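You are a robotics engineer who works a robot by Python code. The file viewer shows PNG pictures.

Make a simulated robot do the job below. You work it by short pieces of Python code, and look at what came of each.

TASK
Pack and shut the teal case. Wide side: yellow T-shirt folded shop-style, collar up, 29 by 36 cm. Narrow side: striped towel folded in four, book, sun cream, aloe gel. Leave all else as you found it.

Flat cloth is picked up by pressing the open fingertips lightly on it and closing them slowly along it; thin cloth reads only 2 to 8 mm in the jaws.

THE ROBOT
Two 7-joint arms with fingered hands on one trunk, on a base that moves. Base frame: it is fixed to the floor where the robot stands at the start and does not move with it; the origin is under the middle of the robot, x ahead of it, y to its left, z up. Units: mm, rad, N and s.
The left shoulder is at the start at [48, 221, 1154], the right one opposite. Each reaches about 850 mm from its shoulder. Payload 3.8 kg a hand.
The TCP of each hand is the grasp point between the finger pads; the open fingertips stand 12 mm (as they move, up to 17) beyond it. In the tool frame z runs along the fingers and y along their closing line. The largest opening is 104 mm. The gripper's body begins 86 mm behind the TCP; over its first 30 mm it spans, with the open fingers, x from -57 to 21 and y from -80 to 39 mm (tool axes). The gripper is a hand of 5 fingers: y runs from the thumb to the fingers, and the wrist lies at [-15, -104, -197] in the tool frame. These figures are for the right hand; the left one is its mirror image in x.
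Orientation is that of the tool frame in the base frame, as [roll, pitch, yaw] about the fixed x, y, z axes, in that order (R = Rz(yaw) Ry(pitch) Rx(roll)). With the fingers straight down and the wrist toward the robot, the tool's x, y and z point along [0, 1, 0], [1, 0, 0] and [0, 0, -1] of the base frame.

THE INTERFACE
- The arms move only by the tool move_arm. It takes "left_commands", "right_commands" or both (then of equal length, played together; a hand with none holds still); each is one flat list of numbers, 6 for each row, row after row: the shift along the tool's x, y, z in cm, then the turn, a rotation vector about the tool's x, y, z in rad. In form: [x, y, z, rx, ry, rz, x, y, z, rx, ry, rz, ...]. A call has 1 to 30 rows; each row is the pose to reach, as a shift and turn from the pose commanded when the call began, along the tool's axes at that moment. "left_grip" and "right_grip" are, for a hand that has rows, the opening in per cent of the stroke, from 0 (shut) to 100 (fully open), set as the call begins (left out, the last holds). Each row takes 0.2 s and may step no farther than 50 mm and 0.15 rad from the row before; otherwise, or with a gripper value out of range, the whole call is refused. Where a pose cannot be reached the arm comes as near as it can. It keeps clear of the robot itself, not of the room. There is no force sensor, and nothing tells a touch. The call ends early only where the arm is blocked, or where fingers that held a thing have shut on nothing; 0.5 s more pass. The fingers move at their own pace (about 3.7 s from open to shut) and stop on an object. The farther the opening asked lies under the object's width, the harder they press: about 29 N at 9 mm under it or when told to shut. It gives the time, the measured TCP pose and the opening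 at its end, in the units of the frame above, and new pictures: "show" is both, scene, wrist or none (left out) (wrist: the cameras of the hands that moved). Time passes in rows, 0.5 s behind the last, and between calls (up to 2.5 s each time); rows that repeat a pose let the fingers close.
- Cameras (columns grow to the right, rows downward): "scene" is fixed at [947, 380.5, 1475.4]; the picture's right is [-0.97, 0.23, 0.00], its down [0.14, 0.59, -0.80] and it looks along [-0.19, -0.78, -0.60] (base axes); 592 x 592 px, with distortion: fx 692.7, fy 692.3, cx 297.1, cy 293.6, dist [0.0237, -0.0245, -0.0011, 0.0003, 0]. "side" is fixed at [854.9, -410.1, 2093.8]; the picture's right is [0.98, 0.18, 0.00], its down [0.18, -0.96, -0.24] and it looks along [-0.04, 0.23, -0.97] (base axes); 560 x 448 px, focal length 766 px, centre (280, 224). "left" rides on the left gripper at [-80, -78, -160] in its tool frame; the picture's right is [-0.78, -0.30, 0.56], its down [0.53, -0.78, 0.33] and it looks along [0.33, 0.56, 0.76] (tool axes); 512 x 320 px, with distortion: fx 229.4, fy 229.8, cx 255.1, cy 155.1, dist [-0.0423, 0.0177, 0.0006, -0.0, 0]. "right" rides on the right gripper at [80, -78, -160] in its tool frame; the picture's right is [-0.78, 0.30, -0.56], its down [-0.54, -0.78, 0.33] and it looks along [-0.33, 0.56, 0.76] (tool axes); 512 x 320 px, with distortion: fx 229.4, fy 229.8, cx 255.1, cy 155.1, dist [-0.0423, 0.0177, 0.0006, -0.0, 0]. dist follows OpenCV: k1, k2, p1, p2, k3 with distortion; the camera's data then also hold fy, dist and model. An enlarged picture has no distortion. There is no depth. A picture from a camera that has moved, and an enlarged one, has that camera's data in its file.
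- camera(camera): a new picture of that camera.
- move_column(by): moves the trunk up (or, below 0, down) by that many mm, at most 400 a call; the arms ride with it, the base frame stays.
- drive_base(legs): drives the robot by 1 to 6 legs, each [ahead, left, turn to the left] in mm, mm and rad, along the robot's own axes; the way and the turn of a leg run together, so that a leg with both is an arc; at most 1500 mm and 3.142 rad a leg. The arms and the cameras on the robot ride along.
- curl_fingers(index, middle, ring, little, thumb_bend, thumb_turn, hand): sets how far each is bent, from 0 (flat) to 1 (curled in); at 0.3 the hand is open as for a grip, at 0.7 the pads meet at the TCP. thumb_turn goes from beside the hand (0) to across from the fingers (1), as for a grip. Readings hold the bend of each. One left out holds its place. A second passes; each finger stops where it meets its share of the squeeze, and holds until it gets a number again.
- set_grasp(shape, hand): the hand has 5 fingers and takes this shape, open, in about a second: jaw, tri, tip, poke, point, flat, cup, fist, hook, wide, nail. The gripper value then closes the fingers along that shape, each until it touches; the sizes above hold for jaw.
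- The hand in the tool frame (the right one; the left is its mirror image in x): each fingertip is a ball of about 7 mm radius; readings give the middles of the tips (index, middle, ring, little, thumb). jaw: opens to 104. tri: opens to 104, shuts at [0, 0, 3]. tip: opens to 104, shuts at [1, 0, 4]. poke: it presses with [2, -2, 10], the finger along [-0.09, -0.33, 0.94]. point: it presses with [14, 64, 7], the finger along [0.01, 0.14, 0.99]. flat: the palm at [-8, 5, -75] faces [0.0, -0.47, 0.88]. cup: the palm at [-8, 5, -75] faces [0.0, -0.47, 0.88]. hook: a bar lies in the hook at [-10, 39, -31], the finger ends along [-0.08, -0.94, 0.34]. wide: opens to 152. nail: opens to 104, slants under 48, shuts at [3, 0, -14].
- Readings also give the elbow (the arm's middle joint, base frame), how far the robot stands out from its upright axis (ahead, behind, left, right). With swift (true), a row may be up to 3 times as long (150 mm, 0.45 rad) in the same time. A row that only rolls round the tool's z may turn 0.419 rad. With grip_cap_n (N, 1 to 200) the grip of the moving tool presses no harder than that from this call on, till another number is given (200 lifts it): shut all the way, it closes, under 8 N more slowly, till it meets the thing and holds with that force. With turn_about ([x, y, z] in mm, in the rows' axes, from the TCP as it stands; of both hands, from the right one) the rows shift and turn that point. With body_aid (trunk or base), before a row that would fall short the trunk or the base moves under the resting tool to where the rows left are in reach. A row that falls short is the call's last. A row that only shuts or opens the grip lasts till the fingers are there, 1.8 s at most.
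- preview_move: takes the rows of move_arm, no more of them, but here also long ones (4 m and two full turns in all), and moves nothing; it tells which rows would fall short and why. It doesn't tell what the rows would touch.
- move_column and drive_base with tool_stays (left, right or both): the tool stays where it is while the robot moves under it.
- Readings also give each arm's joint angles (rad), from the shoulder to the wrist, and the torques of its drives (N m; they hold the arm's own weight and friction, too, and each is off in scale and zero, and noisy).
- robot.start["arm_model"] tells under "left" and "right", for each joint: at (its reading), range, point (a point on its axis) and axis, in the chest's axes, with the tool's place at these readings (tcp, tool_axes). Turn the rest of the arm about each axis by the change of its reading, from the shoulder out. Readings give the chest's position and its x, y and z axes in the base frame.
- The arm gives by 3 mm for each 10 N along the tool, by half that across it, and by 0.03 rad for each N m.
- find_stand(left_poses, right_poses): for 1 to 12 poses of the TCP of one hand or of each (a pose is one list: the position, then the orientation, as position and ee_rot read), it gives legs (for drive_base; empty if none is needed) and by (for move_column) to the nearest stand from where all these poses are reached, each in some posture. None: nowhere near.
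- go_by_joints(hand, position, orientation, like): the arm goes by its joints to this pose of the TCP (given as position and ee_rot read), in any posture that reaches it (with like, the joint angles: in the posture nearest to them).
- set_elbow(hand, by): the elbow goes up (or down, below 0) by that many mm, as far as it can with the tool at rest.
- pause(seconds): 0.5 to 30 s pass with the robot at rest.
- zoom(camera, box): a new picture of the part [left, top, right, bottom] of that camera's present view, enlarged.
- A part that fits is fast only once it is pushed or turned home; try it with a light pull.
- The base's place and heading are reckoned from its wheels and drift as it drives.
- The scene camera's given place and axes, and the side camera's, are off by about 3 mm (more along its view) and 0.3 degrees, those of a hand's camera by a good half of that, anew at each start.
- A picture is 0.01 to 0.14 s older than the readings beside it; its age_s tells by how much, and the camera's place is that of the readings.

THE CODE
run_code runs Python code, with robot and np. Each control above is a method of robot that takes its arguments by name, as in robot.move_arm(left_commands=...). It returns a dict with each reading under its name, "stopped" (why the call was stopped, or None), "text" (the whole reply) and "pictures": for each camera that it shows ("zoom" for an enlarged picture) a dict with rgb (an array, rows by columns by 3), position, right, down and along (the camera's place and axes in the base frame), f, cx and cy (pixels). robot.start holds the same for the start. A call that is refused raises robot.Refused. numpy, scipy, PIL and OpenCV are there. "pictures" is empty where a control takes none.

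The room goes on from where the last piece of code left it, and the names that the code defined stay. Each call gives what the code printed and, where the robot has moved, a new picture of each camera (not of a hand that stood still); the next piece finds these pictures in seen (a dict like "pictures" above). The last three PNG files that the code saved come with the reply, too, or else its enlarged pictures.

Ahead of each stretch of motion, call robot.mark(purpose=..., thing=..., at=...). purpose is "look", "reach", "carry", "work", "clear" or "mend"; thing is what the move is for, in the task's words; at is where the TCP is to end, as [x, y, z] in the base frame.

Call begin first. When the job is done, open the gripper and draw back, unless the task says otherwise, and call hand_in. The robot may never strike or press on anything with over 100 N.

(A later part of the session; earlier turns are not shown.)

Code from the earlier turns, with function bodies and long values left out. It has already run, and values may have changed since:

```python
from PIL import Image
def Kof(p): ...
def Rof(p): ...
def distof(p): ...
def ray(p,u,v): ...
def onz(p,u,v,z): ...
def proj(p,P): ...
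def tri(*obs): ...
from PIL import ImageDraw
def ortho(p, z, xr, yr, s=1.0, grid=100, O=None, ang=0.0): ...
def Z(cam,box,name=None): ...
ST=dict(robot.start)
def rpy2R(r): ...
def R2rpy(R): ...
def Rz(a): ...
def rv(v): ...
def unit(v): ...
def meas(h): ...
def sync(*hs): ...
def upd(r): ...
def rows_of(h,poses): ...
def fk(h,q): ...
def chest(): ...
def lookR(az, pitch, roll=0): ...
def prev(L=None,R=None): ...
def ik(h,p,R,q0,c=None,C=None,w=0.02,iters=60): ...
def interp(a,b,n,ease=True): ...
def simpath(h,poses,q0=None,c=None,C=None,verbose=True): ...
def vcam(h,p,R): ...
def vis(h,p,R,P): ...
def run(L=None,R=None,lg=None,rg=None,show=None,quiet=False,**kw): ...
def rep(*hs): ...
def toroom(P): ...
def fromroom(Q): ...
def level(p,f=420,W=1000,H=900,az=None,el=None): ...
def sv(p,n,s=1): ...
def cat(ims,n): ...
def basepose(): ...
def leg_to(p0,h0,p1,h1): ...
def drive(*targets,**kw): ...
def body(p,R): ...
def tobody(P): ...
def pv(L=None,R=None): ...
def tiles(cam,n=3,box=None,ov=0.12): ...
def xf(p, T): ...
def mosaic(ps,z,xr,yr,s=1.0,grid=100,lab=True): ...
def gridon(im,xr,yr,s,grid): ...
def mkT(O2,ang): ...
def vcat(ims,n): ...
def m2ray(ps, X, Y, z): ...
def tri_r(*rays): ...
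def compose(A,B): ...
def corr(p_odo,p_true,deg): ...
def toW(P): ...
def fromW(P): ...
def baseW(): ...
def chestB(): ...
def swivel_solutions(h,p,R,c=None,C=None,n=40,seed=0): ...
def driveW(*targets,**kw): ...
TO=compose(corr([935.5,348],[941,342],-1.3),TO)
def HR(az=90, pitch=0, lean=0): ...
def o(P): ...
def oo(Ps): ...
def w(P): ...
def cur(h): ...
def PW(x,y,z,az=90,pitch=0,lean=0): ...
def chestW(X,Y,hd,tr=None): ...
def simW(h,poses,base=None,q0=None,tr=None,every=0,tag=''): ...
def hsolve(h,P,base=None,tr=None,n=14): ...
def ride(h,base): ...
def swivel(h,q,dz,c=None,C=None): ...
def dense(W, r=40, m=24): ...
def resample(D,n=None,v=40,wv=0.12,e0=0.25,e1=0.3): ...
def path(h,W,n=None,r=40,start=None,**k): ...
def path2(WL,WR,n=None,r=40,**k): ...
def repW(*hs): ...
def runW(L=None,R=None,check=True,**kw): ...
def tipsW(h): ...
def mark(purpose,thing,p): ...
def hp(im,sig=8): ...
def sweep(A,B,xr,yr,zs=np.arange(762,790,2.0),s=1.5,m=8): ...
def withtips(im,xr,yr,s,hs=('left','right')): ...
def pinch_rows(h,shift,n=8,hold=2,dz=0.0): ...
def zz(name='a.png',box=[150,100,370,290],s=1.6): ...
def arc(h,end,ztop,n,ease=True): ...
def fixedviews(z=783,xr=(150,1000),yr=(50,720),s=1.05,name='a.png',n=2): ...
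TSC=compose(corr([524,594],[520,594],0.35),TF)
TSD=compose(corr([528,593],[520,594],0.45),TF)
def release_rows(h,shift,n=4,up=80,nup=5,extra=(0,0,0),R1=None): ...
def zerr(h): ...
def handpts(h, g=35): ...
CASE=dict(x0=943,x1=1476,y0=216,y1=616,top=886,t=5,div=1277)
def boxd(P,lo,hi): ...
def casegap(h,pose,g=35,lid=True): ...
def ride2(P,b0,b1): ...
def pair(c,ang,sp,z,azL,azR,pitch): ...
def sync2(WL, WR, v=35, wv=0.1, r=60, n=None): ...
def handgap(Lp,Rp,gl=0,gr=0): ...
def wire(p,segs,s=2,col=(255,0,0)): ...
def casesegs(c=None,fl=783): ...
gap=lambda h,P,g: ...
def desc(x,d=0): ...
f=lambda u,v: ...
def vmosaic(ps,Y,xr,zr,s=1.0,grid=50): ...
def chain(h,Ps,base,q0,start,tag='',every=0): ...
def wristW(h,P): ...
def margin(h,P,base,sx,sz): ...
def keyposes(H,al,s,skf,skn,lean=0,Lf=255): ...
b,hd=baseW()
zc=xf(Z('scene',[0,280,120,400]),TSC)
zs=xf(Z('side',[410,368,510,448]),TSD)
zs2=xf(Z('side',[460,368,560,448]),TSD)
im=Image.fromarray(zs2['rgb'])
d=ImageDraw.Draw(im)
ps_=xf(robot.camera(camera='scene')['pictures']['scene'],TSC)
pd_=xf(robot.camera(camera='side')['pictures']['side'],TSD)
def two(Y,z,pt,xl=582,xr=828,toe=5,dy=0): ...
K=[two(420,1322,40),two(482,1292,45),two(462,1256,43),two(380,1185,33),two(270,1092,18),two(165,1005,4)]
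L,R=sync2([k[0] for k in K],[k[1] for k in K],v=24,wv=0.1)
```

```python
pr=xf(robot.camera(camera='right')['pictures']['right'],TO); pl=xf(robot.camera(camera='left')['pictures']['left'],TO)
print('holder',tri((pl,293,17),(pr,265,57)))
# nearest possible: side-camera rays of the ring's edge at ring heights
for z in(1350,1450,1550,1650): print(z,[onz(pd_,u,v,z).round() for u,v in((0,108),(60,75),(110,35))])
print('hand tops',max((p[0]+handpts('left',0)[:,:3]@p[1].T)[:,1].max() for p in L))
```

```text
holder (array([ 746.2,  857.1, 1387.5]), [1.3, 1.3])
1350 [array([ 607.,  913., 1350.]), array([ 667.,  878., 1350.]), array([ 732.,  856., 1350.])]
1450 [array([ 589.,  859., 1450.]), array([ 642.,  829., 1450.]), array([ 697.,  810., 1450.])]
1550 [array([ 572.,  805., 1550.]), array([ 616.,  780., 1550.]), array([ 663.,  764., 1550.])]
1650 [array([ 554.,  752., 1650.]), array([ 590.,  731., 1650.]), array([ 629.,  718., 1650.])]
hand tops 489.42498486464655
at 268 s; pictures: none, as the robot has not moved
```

```python
mark('work','striped towel',(705,165,1005))
r=runW(L,R,show='wrist',check=False)
a,b=fixedviews(783,(480,960),(100,560),1.6,'a.png')
```

```text
{"left joints allow a turn about the tool's z of": [3.665, -2.443], "right joints allow a turn about the tool's z of": [2.269, -4.189]}
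left W [ 582.7  164.7 1004.5] err [ 0.7 -0.3 -0.5] [-0.    -0.002  0.005] w 0.0 q [ 1.67  1.28 -1.09  2.3   1.26 -1.39  0.84] elb [ 321. -155. 1092.] t 274.1
right W [ 827.7  164.8 1005.4] err [-0.3 -0.2  0.4] [-0.001  0.004 -0.003] w 0.0 q [ 1.92  0.67 -1.35  2.23  1.12 -1.72  1.49] elb [1176.   59. 1131.] t 274.1
at 275 s; pictures: scene, right, left, side, a.png
```

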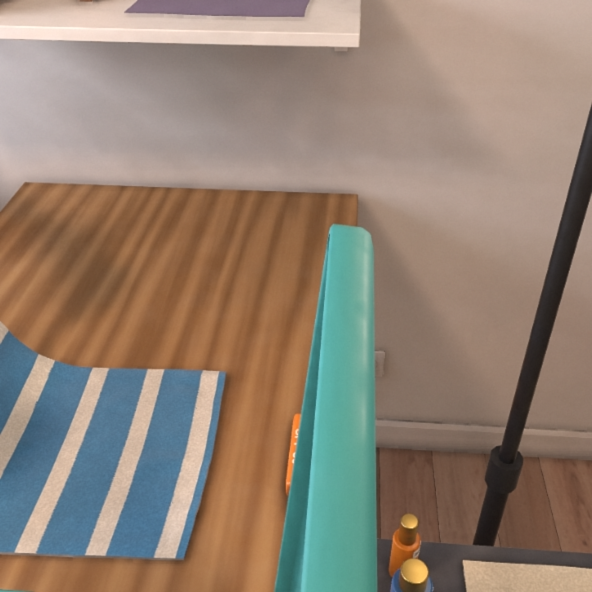

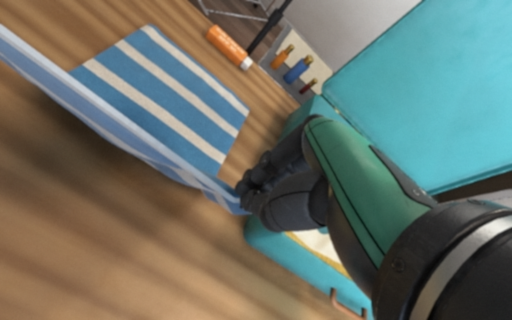

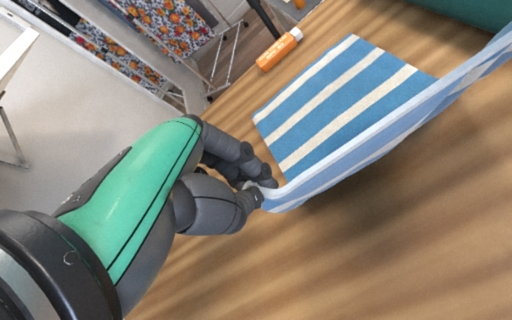

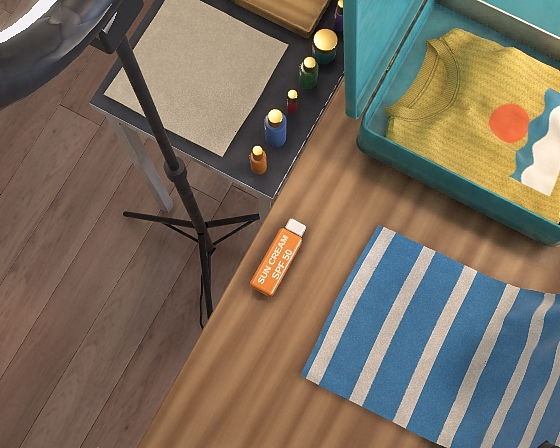

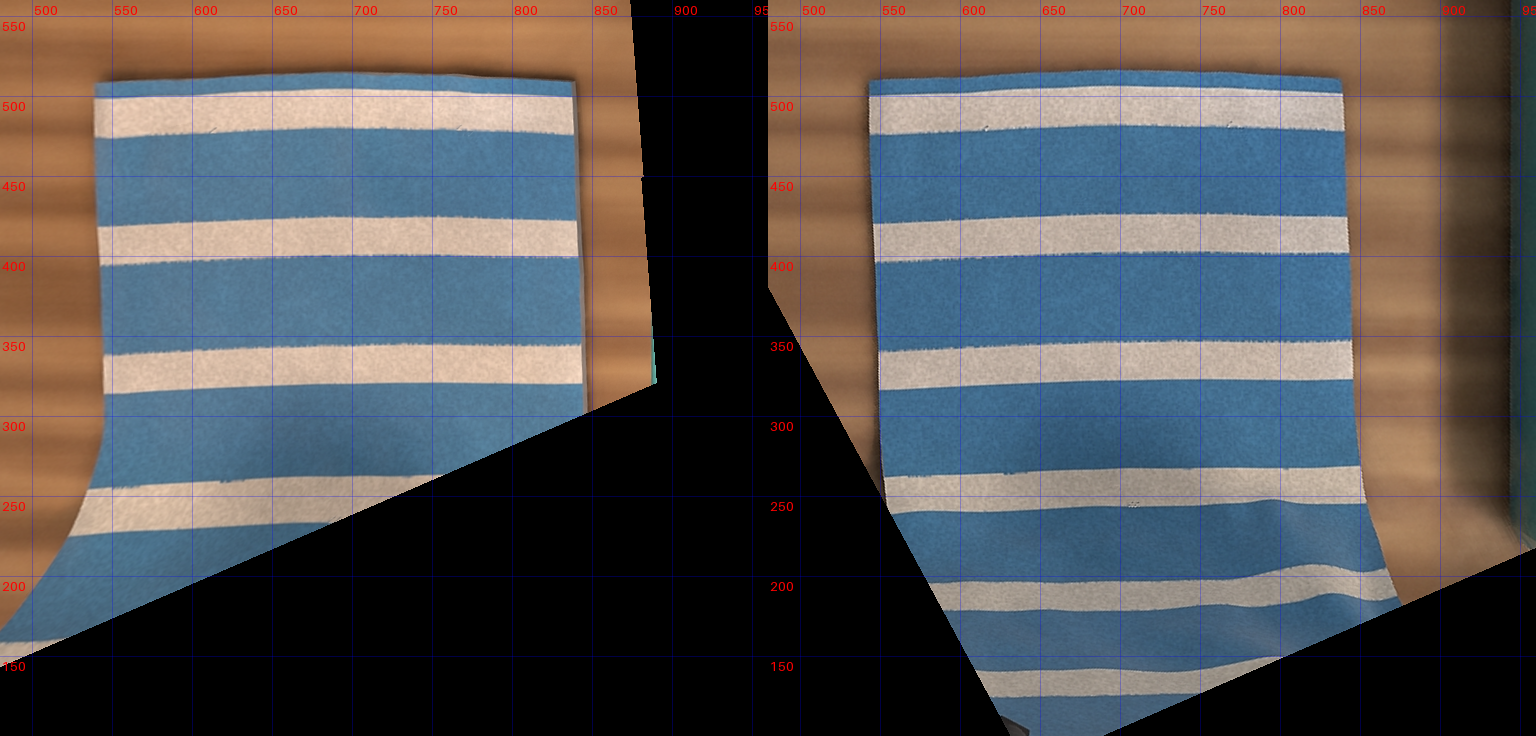

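```python
K=[two(80,1003,-12,574,820,toe=8)]
L,R=sync2([k[0] for k in K],[k[1] for k in K],v=22,wv=0.08)
print(len(L),[round(handgap(a,b)) for a,b in zip(L,R)])
sl=simW('left',L,every=5); sr=simW('right',R,every=5)
r=runW(L,R,show='wrist')
a,b=fixedviews(783,(480,960),(100,560),1.6,'a.png')
```

```text
6 [31, 31, 30, 30, 29, 28]
 left 4 tcp [ 575.   89. 1003.] q [ 1.71  1.35 -1.05  2.35  1.56 -1.58  0.77] err 0.2 elb [ 316. -174. 1099.] wr [ 551.   24. 1216.]
 left 5 tcp [ 574.   80. 1003.] q [ 1.72  1.35 -1.04  2.35  1.59 -1.6   0.76] err 0.2 elb [ 315. -176. 1100.] wr [ 551.   21. 1218.]
 right 4 tcp [ 821.   89. 1003.] q [ 1.91  0.6  -1.26  2.25  1.42 -1.81  1.54] err 0.2 elb [1161.   66. 1133.] wr [ 845.   24. 1216.]
 right 5 tcp [ 820.   80. 1003.] q [ 1.91  0.59 -1.25  2.25  1.46 -1.82  1.55] err 0.2 elb [1158.   67. 1133.] wr [ 843.   22. 1218.]
{"left joints allow a turn about the tool's z of": [3.491, -2.443], "right joints allow a turn about the tool's z of": [2.094, -4.014]}
left W [ 574.3   79.6 1002.6] err [ 0.3 -0.4 -0.4] [ 0.006 -0.003 -0.003] w 0.0 q [ 1.76  1.36 -1.08  2.36  1.6  -1.58  0.76] elb [ 314. -178. 1102.] t 276.8
right W [ 819.7   79.5 1003.3] err [-0.3 -0.5  0.3] [ 0.002 -0.002  0.002] w 0.0 q [ 1.99  0.61 -1.32  2.25  1.5  -1.76  1.56] elb [1163.   62. 1150.] t 276.8
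at 277 s; pictures: scene, right, left, side, a.png
```

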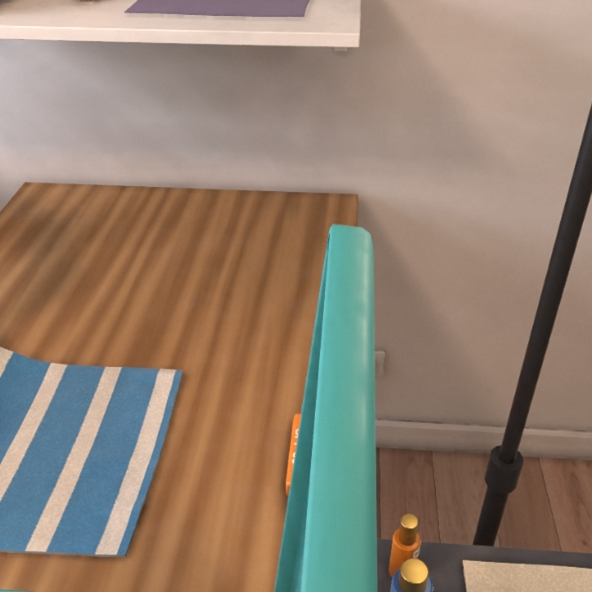

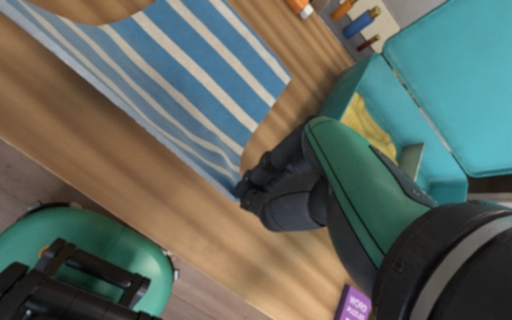

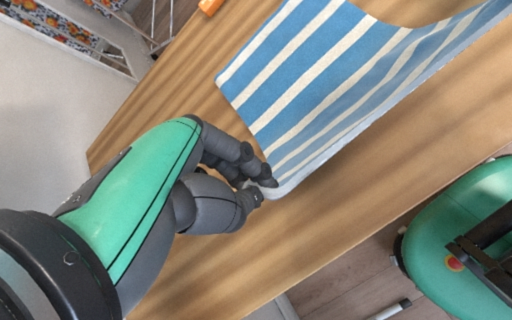

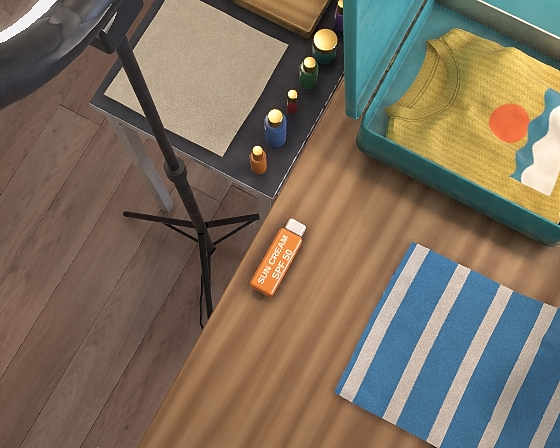

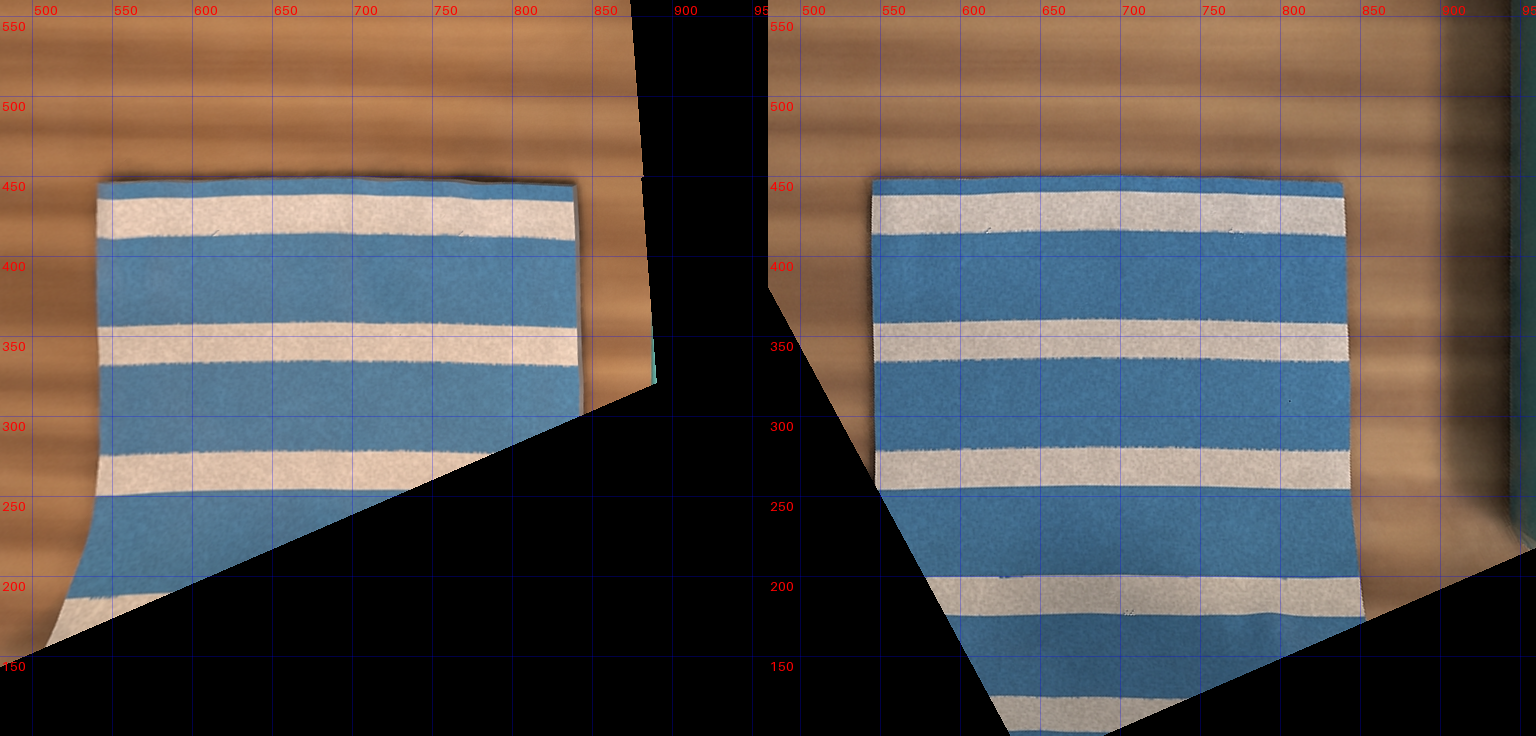

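```python
mark('work','striped towel',(682,435,795))
K=[two(200,995,-10,565,811,toe=7),two(320,930,-9,560,806,toe=6),two(392,858,-8,558,804,toe=6),two(415,818,-7,558,804,toe=6)]
L,R=sync2([k[0] for k in K],[k[1] for k in K],v=24,wv=0.08)
print(len(L),[round(handgap(a,b)) for a,b in zip(L,R)])
sl=simW('left',L,every=5); sr=simW('right',R,every=5)
r=runW(L,R,show='wrist')
a,b=fixedviews(786,(480,960),(100,560),1.6,'a.png')
tl=[xf(p,TO) for p in tiles('left',2)]; tr_=[xf(p,TO) for p in tiles('right',2)]
cat([mosaic(ps,786,(500,900),(300,520),2,50) for ps in(tl,tr_)],'b.png')
```

```text
19 [28, 28, 28, 28, 28, 28, 28, 27, 27, 27, 26, 26, 27, 27, 27, 27, 27, 28, 28]
 left 4 tcp [566. 182. 997.] q [ 1.73  1.13 -1.16  2.02  1.43 -1.55  0.65] err 0.0 elb [ 337. -113. 1095.] wr [ 543.  117. 1210.]
 left 9 tcp [561. 284. 956.] q [ 1.69  0.9  -1.23  1.65  1.29 -1.42  0.52] err 0.0 elb [ 373.  -56. 1082.] wr [ 539.  215. 1168.]
 left 14 tcp [558. 371. 884.] q [ 1.62  0.66 -1.29  1.22  1.22 -1.22  0.36] err 0.0 elb [ 423.   -9. 1059.] wr [ 536.  298. 1094.]
 left 18 tcp [558. 415. 818.] q [ 1.55  0.49 -1.31  0.9   1.21 -1.05  0.22] err 0.0 elb [ 466.   15. 1036.] wr [ 535.  337. 1026.]
 right 4 tcp [812. 182. 997.] q [ 1.95  0.58 -1.39  1.96  1.35 -1.66  1.32] err 0.0 elb [1153.   68. 1140.] wr [ 835.  117. 1210.]
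 right 9 tcp [807. 284. 956.] q [ 1.88  0.48 -1.47  1.62  1.23 -1.5   1.11] err 0.0 elb [1126.   81. 1119.] wr [ 830.  215. 1168.]
 right 14 tcp [804. 371. 884.] q [ 1.76  0.33 -1.54  1.22  1.15 -1.28  0.93] err 0.0 elb [1083.   91. 1087.] wr [ 827.  299. 1094.]
 right 18 tcp [804. 415. 818.] q [ 1.66  0.2  -1.57  0.93  1.12 -1.1   0.82] err 0.0 elb [1045.   92. 1056.] wr [ 827.  337. 1027.]
{"left joints allow a turn about the tool's z of": [0.524, -1.047], "right joints allow a turn about the tool's z of": [0.698, -0.873]}
left W [558.7 415.3 818. ] err [0.7 0.3 0. ] [-0.     0.001 -0.003] w 0.0 q [ 1.55  0.48 -1.3   0.9   1.2  -1.05  0.22] elb [ 466.   15. 1036.] t 281.3
right W [803.9 414.7 817.8] err [-0.1 -0.3 -0.2] [ 0.002 -0.001 -0.002] w 0.0 q [ 1.66  0.21 -1.57  0.94  1.11 -1.11  0.83] elb [1047.   93. 1057.] t 281.3
at 281 s; pictures: scene, right, left, side, a.png, b.png
```

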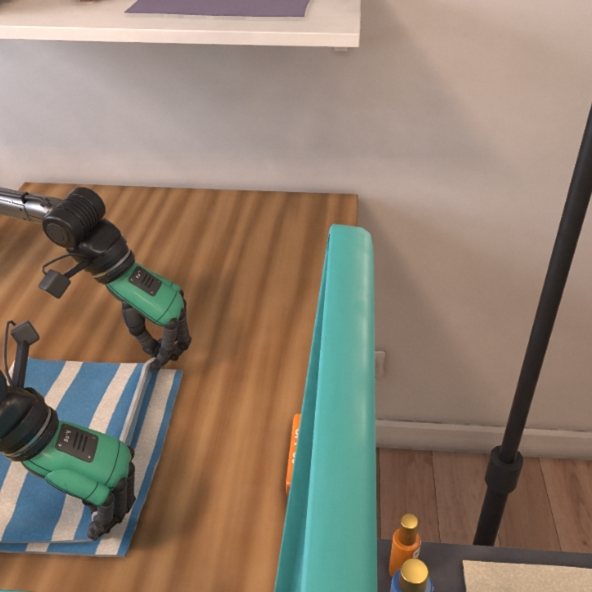

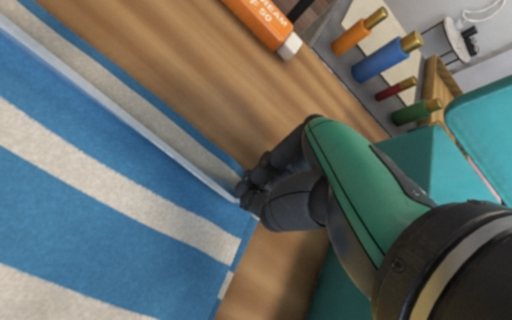

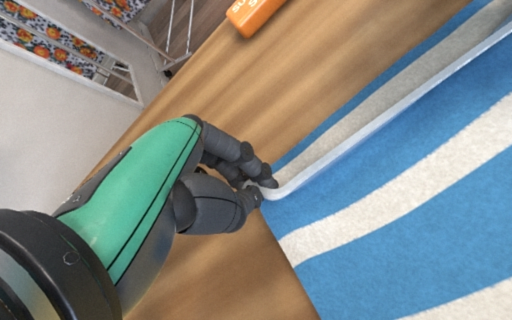

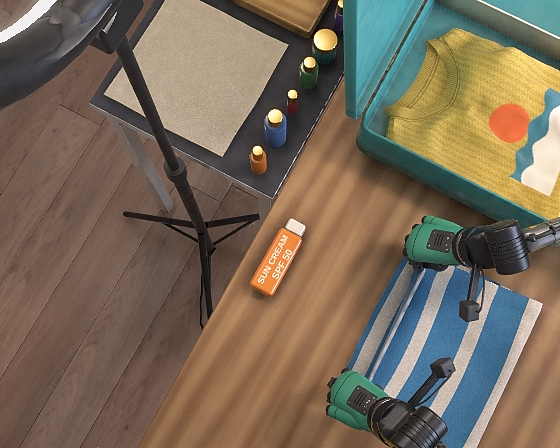

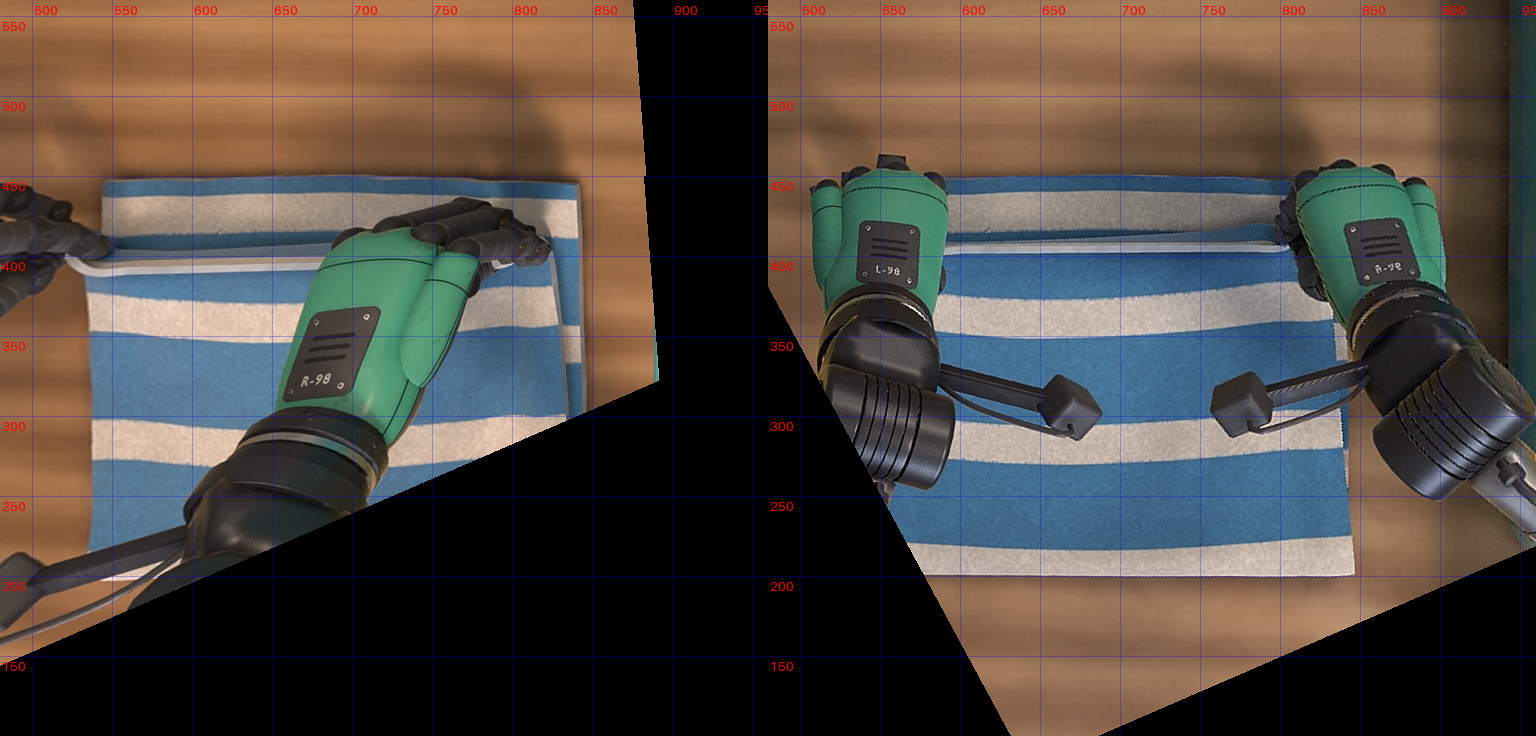

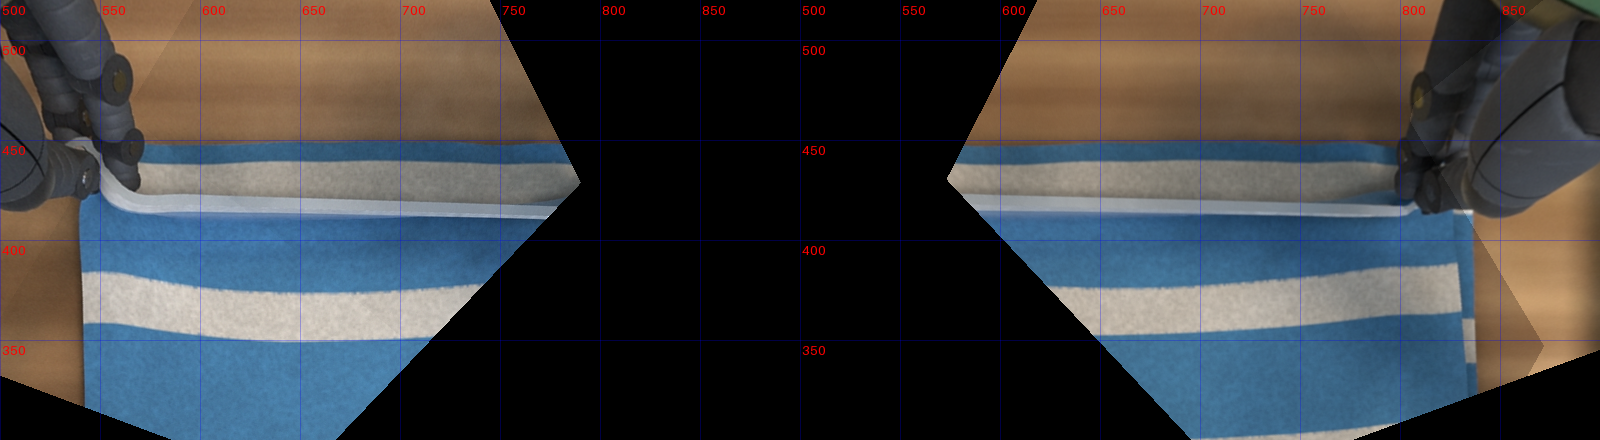

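```python
K=[two(431,800,-13,562,810,toe=6)]
L,R=sync2([k[0] for k in K],[k[1] for k in K],n=3)
sl=simW('left',L); sr=simW('right',R)
r=runW(L,R)
mark('clear','striped towel',(686,400,900))
K=[two(437,801,-13,562,810,toe=6)]
L,R=sync2([k[0] for k in K],[k[1] for k in K],n=5)
r=runW(L,R,lg=30,rg=30,check=False)
K=[two(440,835,-11,562,810,toe=6),two(400,900,-5,555,805,toe=6)]
L,R=sync2([k[0] for k in K],[k[1] for k in K],v=35)
r=runW(L,R,show='wrist')
a,b=fixedviews(788,(480,960),(100,560),1.6,'a.png')
```

```text
left 2 tcp [562. 431. 800.] q [ 1.61  0.15 -1.27  0.28  1.3  -1.07 -0.09] err 0.2 elb [ 560.   48. 1051.] wr [ 541.  375. 1016.]
 right 2 tcp [810. 431. 800.] q [ 1.64 -0.01 -1.51  0.47  1.25 -1.1   0.53] err 0.1 elb [ 983.   86. 1051.] wr [ 831.  375. 1016.]
{"left joints allow a turn about the tool's z of": [0.0, -0.524], "right joints allow a turn about the tool's z of": [0.175, -0.349]}
left W [563.2 430.2 800.5] err [ 1.2 -0.8  0.5] [ 0.008 -0.004 -0.004] w 0.0 q [ 1.6   0.18 -1.26  0.35  1.28 -1.08 -0.05] elb [ 549.   46. 1048.] t 282.3
right W [809.2 430.4 800.9] err [-0.8 -0.6  0.9] [-0.002 -0.    -0.002] w 0.0 q [ 1.64 -0.   -1.5   0.48  1.24 -1.11  0.54] elb [ 985.   87. 1051.] t 282.3
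{'left hand out of reach, approached as far as the arm can': 'row 3 (row 3: the arm is stretched; short by 4.0 mm and 0.0 rad)', "left joints allow a turn about the tool's z of": [0.0, -0.524], "right joints allow a turn about the tool's z of": [0.175, -0.349]}
left W [562.5 431.4 800.1] err [ 0.5 -5.6 -0.9] [-0.    -0.005 -0.004] w 30.3 q [ 1.62  0.11 -1.25  0.21  1.3  -1.07 -0.13] elb [ 570.   50. 1055.] t 284.0
right W [810.2 434.8 800.8] err [ 0.2 -2.2 -0.2] [ 0.    -0.001 -0.002] w 32.6 q [ 1.64 -0.04 -1.49  0.41  1.24 -1.1   0.49] elb [ 974.   85. 1052.] t 284.0
{"left joints allow a turn about the tool's z of": [0.873, -1.396], "right joints allow a turn about the tool's z of": [0.873, -1.222]}
left W [555.5 394.5 898.5] err [ 0.5 -5.5 -1.5] [-0.     0.003  0.001] w 30.3 q [ 1.64  0.62 -1.28  1.15  1.21 -1.18  0.32] elb [ 432.   -2. 1063.] t 285.8
right W [805.5 397.8 899.7] err [ 0.5 -2.2 -0.3] [ 0.002 -0.003  0.003] w 31.9 q [ 1.79  0.31 -1.54  1.15  1.14 -1.24  0.89] elb [1074.   93. 1094.] t 285.8
at 286 s; pictures: scene, right, left, side, a.png
```

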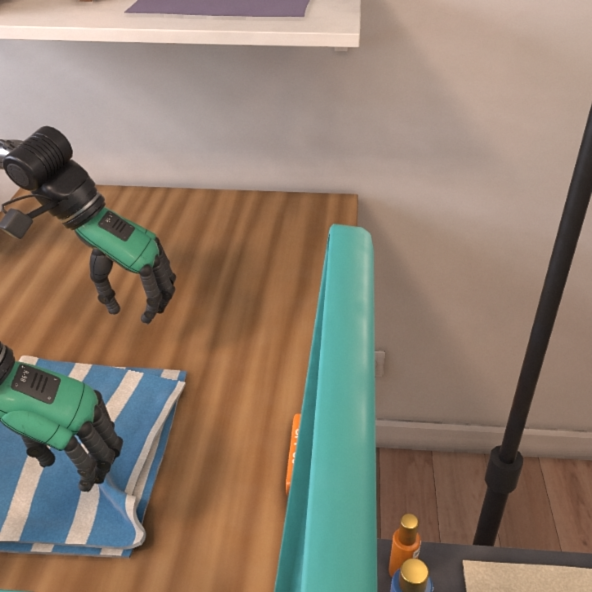

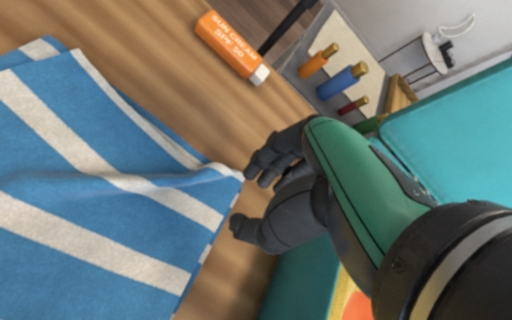

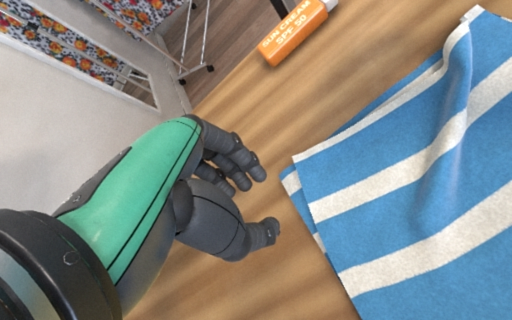

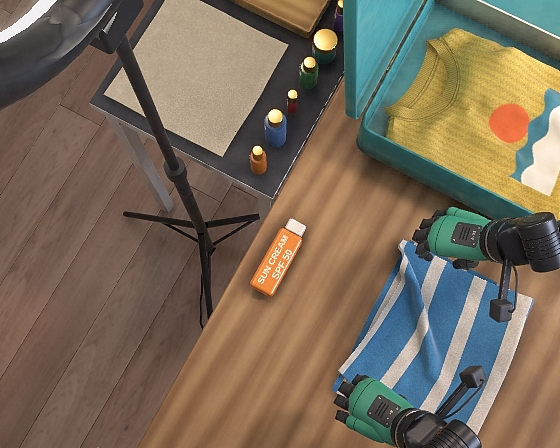

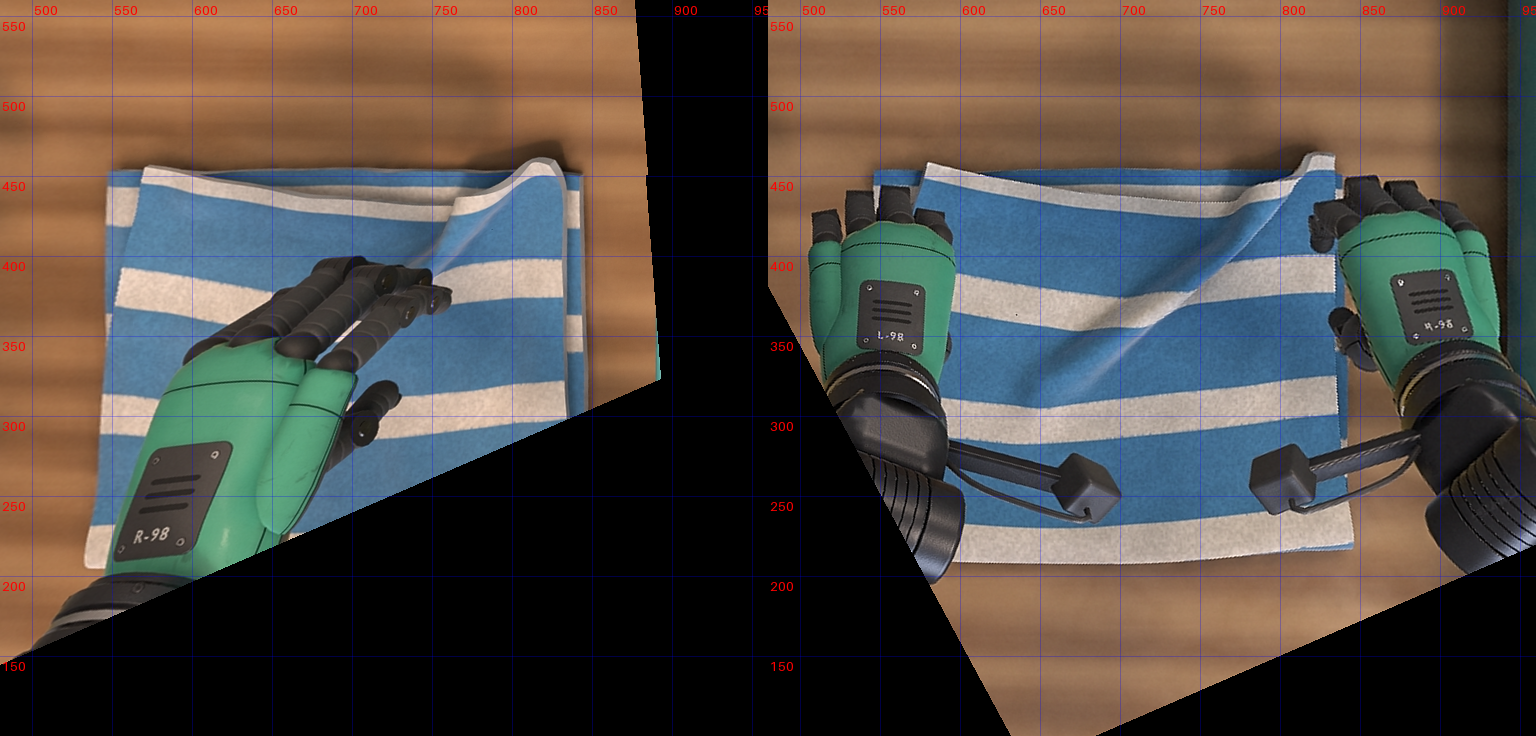

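```python
sync()
Bn=(868,-228,108)
sL=ride('left',Bn); sR=ride('right',Bn); print(sL[0].round(),sR[0].round())
def chain(h,Ps,base,q0,start,tag='',every=0,tr=None):
    q=q0;s=start
    q=simW(h,[start]*3,base=base,q0=q,tr=tr,tag='start')[-1][0]
    for P in Ps:
        pp=path(h,[P],start=s); o_=simW(h,pp,base=base,q0=q,tag=tag,every=every,tr=tr); q=o_[-1][0]; s=P
    return q
azL,azR=152,160
PL=[PW(555,235,850,azL,-5),PW(555,235,790,azL,-8),PW(690,235,925,azL,3),PW(820,235,805,azL,12)]
PR=[PW(580,425,850,azR,5),PW(555,425,790,azR,-8),PW(690,425,925,azR,3),PW(820,425,805,azR,12)]
chain('left',PL,Bn,ST['left_joint angles'],sL,tr=-170); chain('right',PR,Bn,ST['right_joint angles'],sR,tr=-170)
print([round(handgap(a,b)) for a,b in zip(PL,PR)],casegap('left',PL[-1],30),casegap('right',PR[-1],30))
```

```text
[451. 375. 898.] [694. 434. 900.]
start left 2 tcp [451. 375. 898.] q [ 1.99  0.7  -1.15  1.33  1.26 -1.48  0.38] err 0.0 elb [387.  -8. 972.] wr [ 448.  288. 1104.]
 left 10 tcp [555. 235. 850.] q [ 2.1   0.78 -1.41  2.03  1.23 -1.98  1.89] err 0.2 elb [377. -25. 990.] wr [ 625.  181. 1056.]
 left 1 tcp [555. 235. 790.] q [ 2.    0.81 -1.47  2.05  1.17 -1.87  1.92] err 0.0 elb [371. -32. 964.] wr [ 615.  186. 1000.]
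 left 6 tcp [690. 235. 925.] q [ 2.55  0.32 -1.63  1.86  1.57 -1.98  2.17] err 0.1 elb [ 487.   26. 1111.] wr [ 784.  168. 1117.]
 left 5 tcp [820. 235. 805.] q [ 2.4  -0.22 -1.78  1.65  1.5  -1.96  2.5 ] err 0.0 elb [ 630.   87. 1067.] wr [939. 155. 976.]
start right 2 tcp [694. 434. 900.] q [ 2.15  0.37 -1.38  1.31  1.22 -1.52  0.9 ] err 0.0 elb [1030.  241. 1011.] wr [ 737.  356. 1105.]
 right 9 tcp [580. 425. 850.] q [ 1.95  0.19 -1.26  1.04  1.46 -1.09 -0.08] err 0.1 elb [977. 239. 960.] wr [ 699.  397. 1037.]
 right 2 tcp [555. 425. 790.] q [ 1.99 -0.19 -1.32  0.43  1.5  -1.21 -0.31] err 0.2 elb [875. 194. 967.] wr [ 632.  413. 1000.]
 right 6 tcp [690. 425. 925.] q [ 2.04  0.47 -1.18  1.29  1.57 -1.29 -0.09] err 0.3 elb [1061.  244.  985.] wr [ 803.  400. 1116.]
 right 5 tcp [820. 425. 805.] q [ 1.65  1.02 -1.11  1.74  1.65 -0.95 -0.29] err 0.0 elb [1212.  188.  912.] wr [960. 390. 976.]
[-17, 29, 29, 30] {} {'L': (16.2, 24)}
at 286 s; pictures: none, as the robot has not moved
```

```python
def armgap(pts,r=48,lid=True):
    # elbow-wrist and shoulder-elbow segments against the case (as a solid box), the table and the ironing board
    P=np.vstack([np.linspace(pts[1],pts[3],12),np.linspace(pts[3],pts[5],14)]); c=CASE
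    o_={'case':boxd(P,(c['x0'],c['y0'],0),(c['x1'],c['y1'],c['top'])).min()-r,'table':boxd(P,(0,-8,700),(1500,692,777)).min()-r,'board':boxd(P,(100,-900,800),(490,-20,870)).min()-r}
    if lid: o_['lid']=boxd(P,(c['x0'],c['y1'],c['top']),(c['x1'],c['y1']+70,c['top']+410)).min()-r
    return {k:round(float(v)) for k,v in o_.items() if v<80}
def chain(h,Ps,base,q0,start,tag='',tr=None,up=0):
    q=q0;s=start; c,C=chestW(*base,tr)
    for i in range(3): q=ik(h,start[0],start[1],q,c,C)[0]
    if up: q=swivel(h,q,up,c,C)
    for P in Ps:
        pp=path(h,[P],start=s); o_=simW(h,pp,base=base,q0=q,tag=tag,tr=tr); q=o_[-1][0]; s=P
        g={}
        for x in o_:
            for k,v in armgap(x[1]).items(): g[k]=min(g.get(k,999),v)
        print('      ',g)
    return q
azL,azR=152,153
PL=[PW(555,235,850,azL,-5),PW(555,235,790,azL,-7),PW(690,235,925,azL,3),PW(820,235,805,azL,12)]
PR=[PW(580,425,850,azR,5),PW(555,425,790,azR,-6),PW(690,425,925,azR,3),PW(820,425,805,azR,12)]
chain('left',PL,Bn,ST['left_joint angles'],sL,tr=-170); chain('right',PR,Bn,ST['right_joint angles'],sR,tr=-170,up=80)
print([round(handgap(a,b)) for a,b in zip(PL,PR)],casegap('left',PL[-1],30),casegap('right',PR[-1],30))
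```

```text
left 10 tcp [555. 235. 850.] q [ 2.1   0.78 -1.41  2.03  1.23 -1.98  1.89] err 0.2 elb [377. -25. 990.] wr [ 625.  181. 1056.]
       {'board': 40}
 left 1 tcp [555. 235. 790.] q [ 2.    0.81 -1.47  2.06  1.15 -1.88  1.93] err 0.0 elb [371. -31. 965.] wr [618. 184. 998.]
       {'board': 43}
 left 6 tcp [690. 235. 925.] q [ 2.55  0.32 -1.63  1.86  1.57 -1.98  2.17] err 0.1 elb [ 487.   26. 1111.] wr [ 784.  168. 1117.]
       {'board': 45}
 left 5 tcp [820. 235. 805.] q [ 2.4  -0.22 -1.78  1.65  1.5  -1.96  2.5 ] err 0.0 elb [ 630.   87. 1067.] wr [939. 155. 976.]
       {'case': 61}
 right 8 tcp [580. 425. 850.] q [ 2.21  0.22 -1.71  1.11  1.74 -0.87  0.11] err 0.1 elb [ 988.  234. 1020.] wr [ 695.  383. 1037.]
       {'case': 79}
 right 2 tcp [555. 425. 790.] q [ 2.1  -0.08 -1.72  0.66  1.81 -1.04 -0.07] err 0.1 elb [904. 210. 989.] wr [636. 400. 997.]
       {'case': 60}
 right 6 tcp [690. 425. 925.] q [ 2.34  0.53 -1.65  1.35  1.83 -1.05  0.05] err 0.2 elb [1080.  228. 1051.] wr [ 799.  386. 1116.]
       {'case': 62}
 right 5 tcp [820. 425. 805.] q [ 2.15  1.08 -1.73  1.81  1.72 -0.7  -0.09] err 0.0 elb [1223.  182.  980.] wr [954. 373. 976.]
       {'case': 42}
[-9, 38, 41, 41] {} {'L': (17.6, 24)}
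at 286 s; pictures: none, as the robot has not moved
```

```python
mark('reach','striped towel',(580,425,800))
r=driveW(Bn)
r=upd(robot.move_column(by=-110,tool_stays='both')); sync(); print(r['stopped'],chestB()); repW()
print(r['text'][:600])
```

```text
legs [[49.049, -51.019, 0.223]]
stopped None baseW [ 869. -231.] 108.6 t 287.4
None (array([8.410e+01, 2.000e-01, 9.722e+02]), array([-0.   ,  0.396, -0.002]))
left W [449.2 373.3 899.6] err [0. 0. 0.] [0. 0. 0.] w 30.3 q [ 1.99  0.7  -1.16  1.33  1.26 -1.48  0.38] elb [387. -11. 974.] t 289.8
right W [691.2 433.5 899.9] err [0. 0. 0.] [0. 0. 0.] w 31.9 q [ 2.14  0.37 -1.38  1.31  1.22 -1.52  0.9 ] elb [1027.  241. 1012.] t 289.8
clock: 289.8
left_position: [1049.0, -551.9, 899.6]
left_ee_rot: [-3.055, -0.002, -1.696]
left_grip_width: 30.3
left_shape: jaw
left_bend: [0.58, 0.58, 0.58, 0.58, 0.58, 1.0]
left_fingertips: [[-5.9, 22.6, 4.0], [10.8, 23.2, 4.4], [28.0, 23.2, -0.2], [42.5, 25.0, -11.8], [-0.2, -23.0, 2.7]]
left_joint angles: [1.99, 0.698, -1.155, 1.33, 1.26, -1.475, 0.382]
left_joint torques: [17.32, -0.22, 7.36, 1.17, -0.24, 0.46, 0.15]
left_elbow: [1406.0, -708.1, 973.9]
right_position: [1050.9, -302.5, 899.9]
right_ee_rot: [-3.054, 0.004, -1.487]
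right_grip_width: 31.9
right_shape: jaw
right_bend: [0.58, 0
at 290 s; pictures: scene, right, left, side
```

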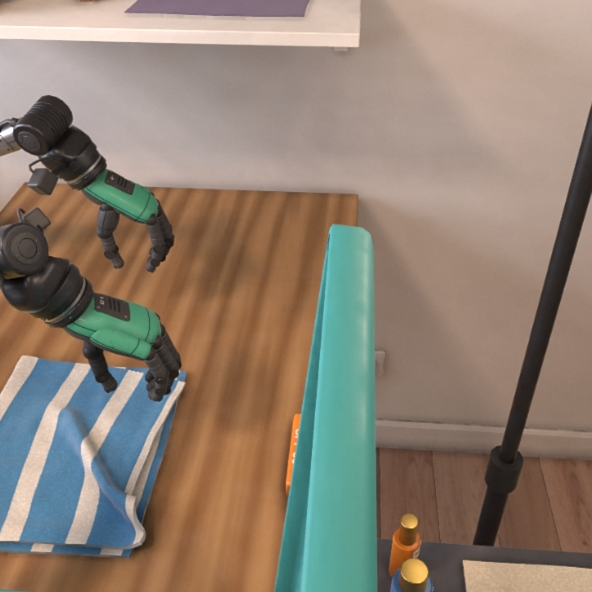

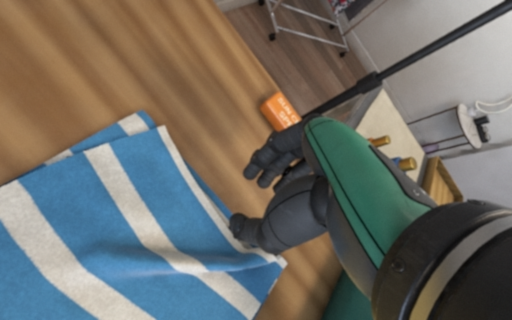

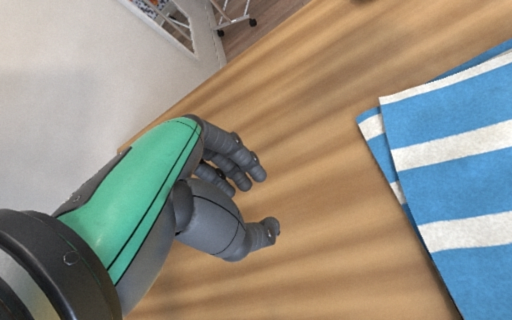

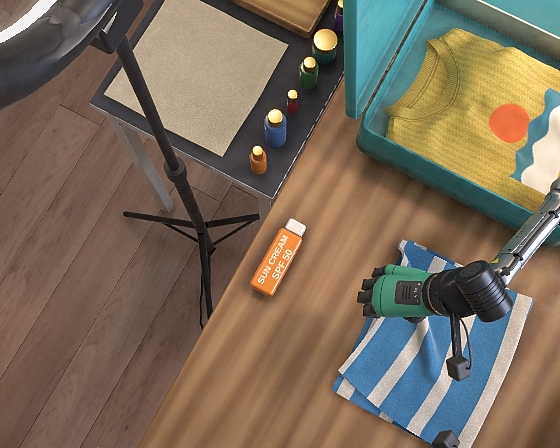

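```python
tl=[xf(p,TO) for p in tiles('left',2)]; tr_=[xf(p,TO) for p in tiles('right',2)]
a=[xf(p,TSC) for p in tiles('scene',2,(0,300,300,592))]; b=[xf(p,TSD) for p in tiles('side',2,(280,224,560,448))]
cat([mosaic(ps,785,(500,880),(170,500),2.1,20) for ps in(tl,tr_)],'a.png')
cat([mosaic(ps,785,(500,880),(170,500),2.1,20) for ps in(a,b)],'b.png')
```

```text
at 290 s; pictures: a.png, b.png
```

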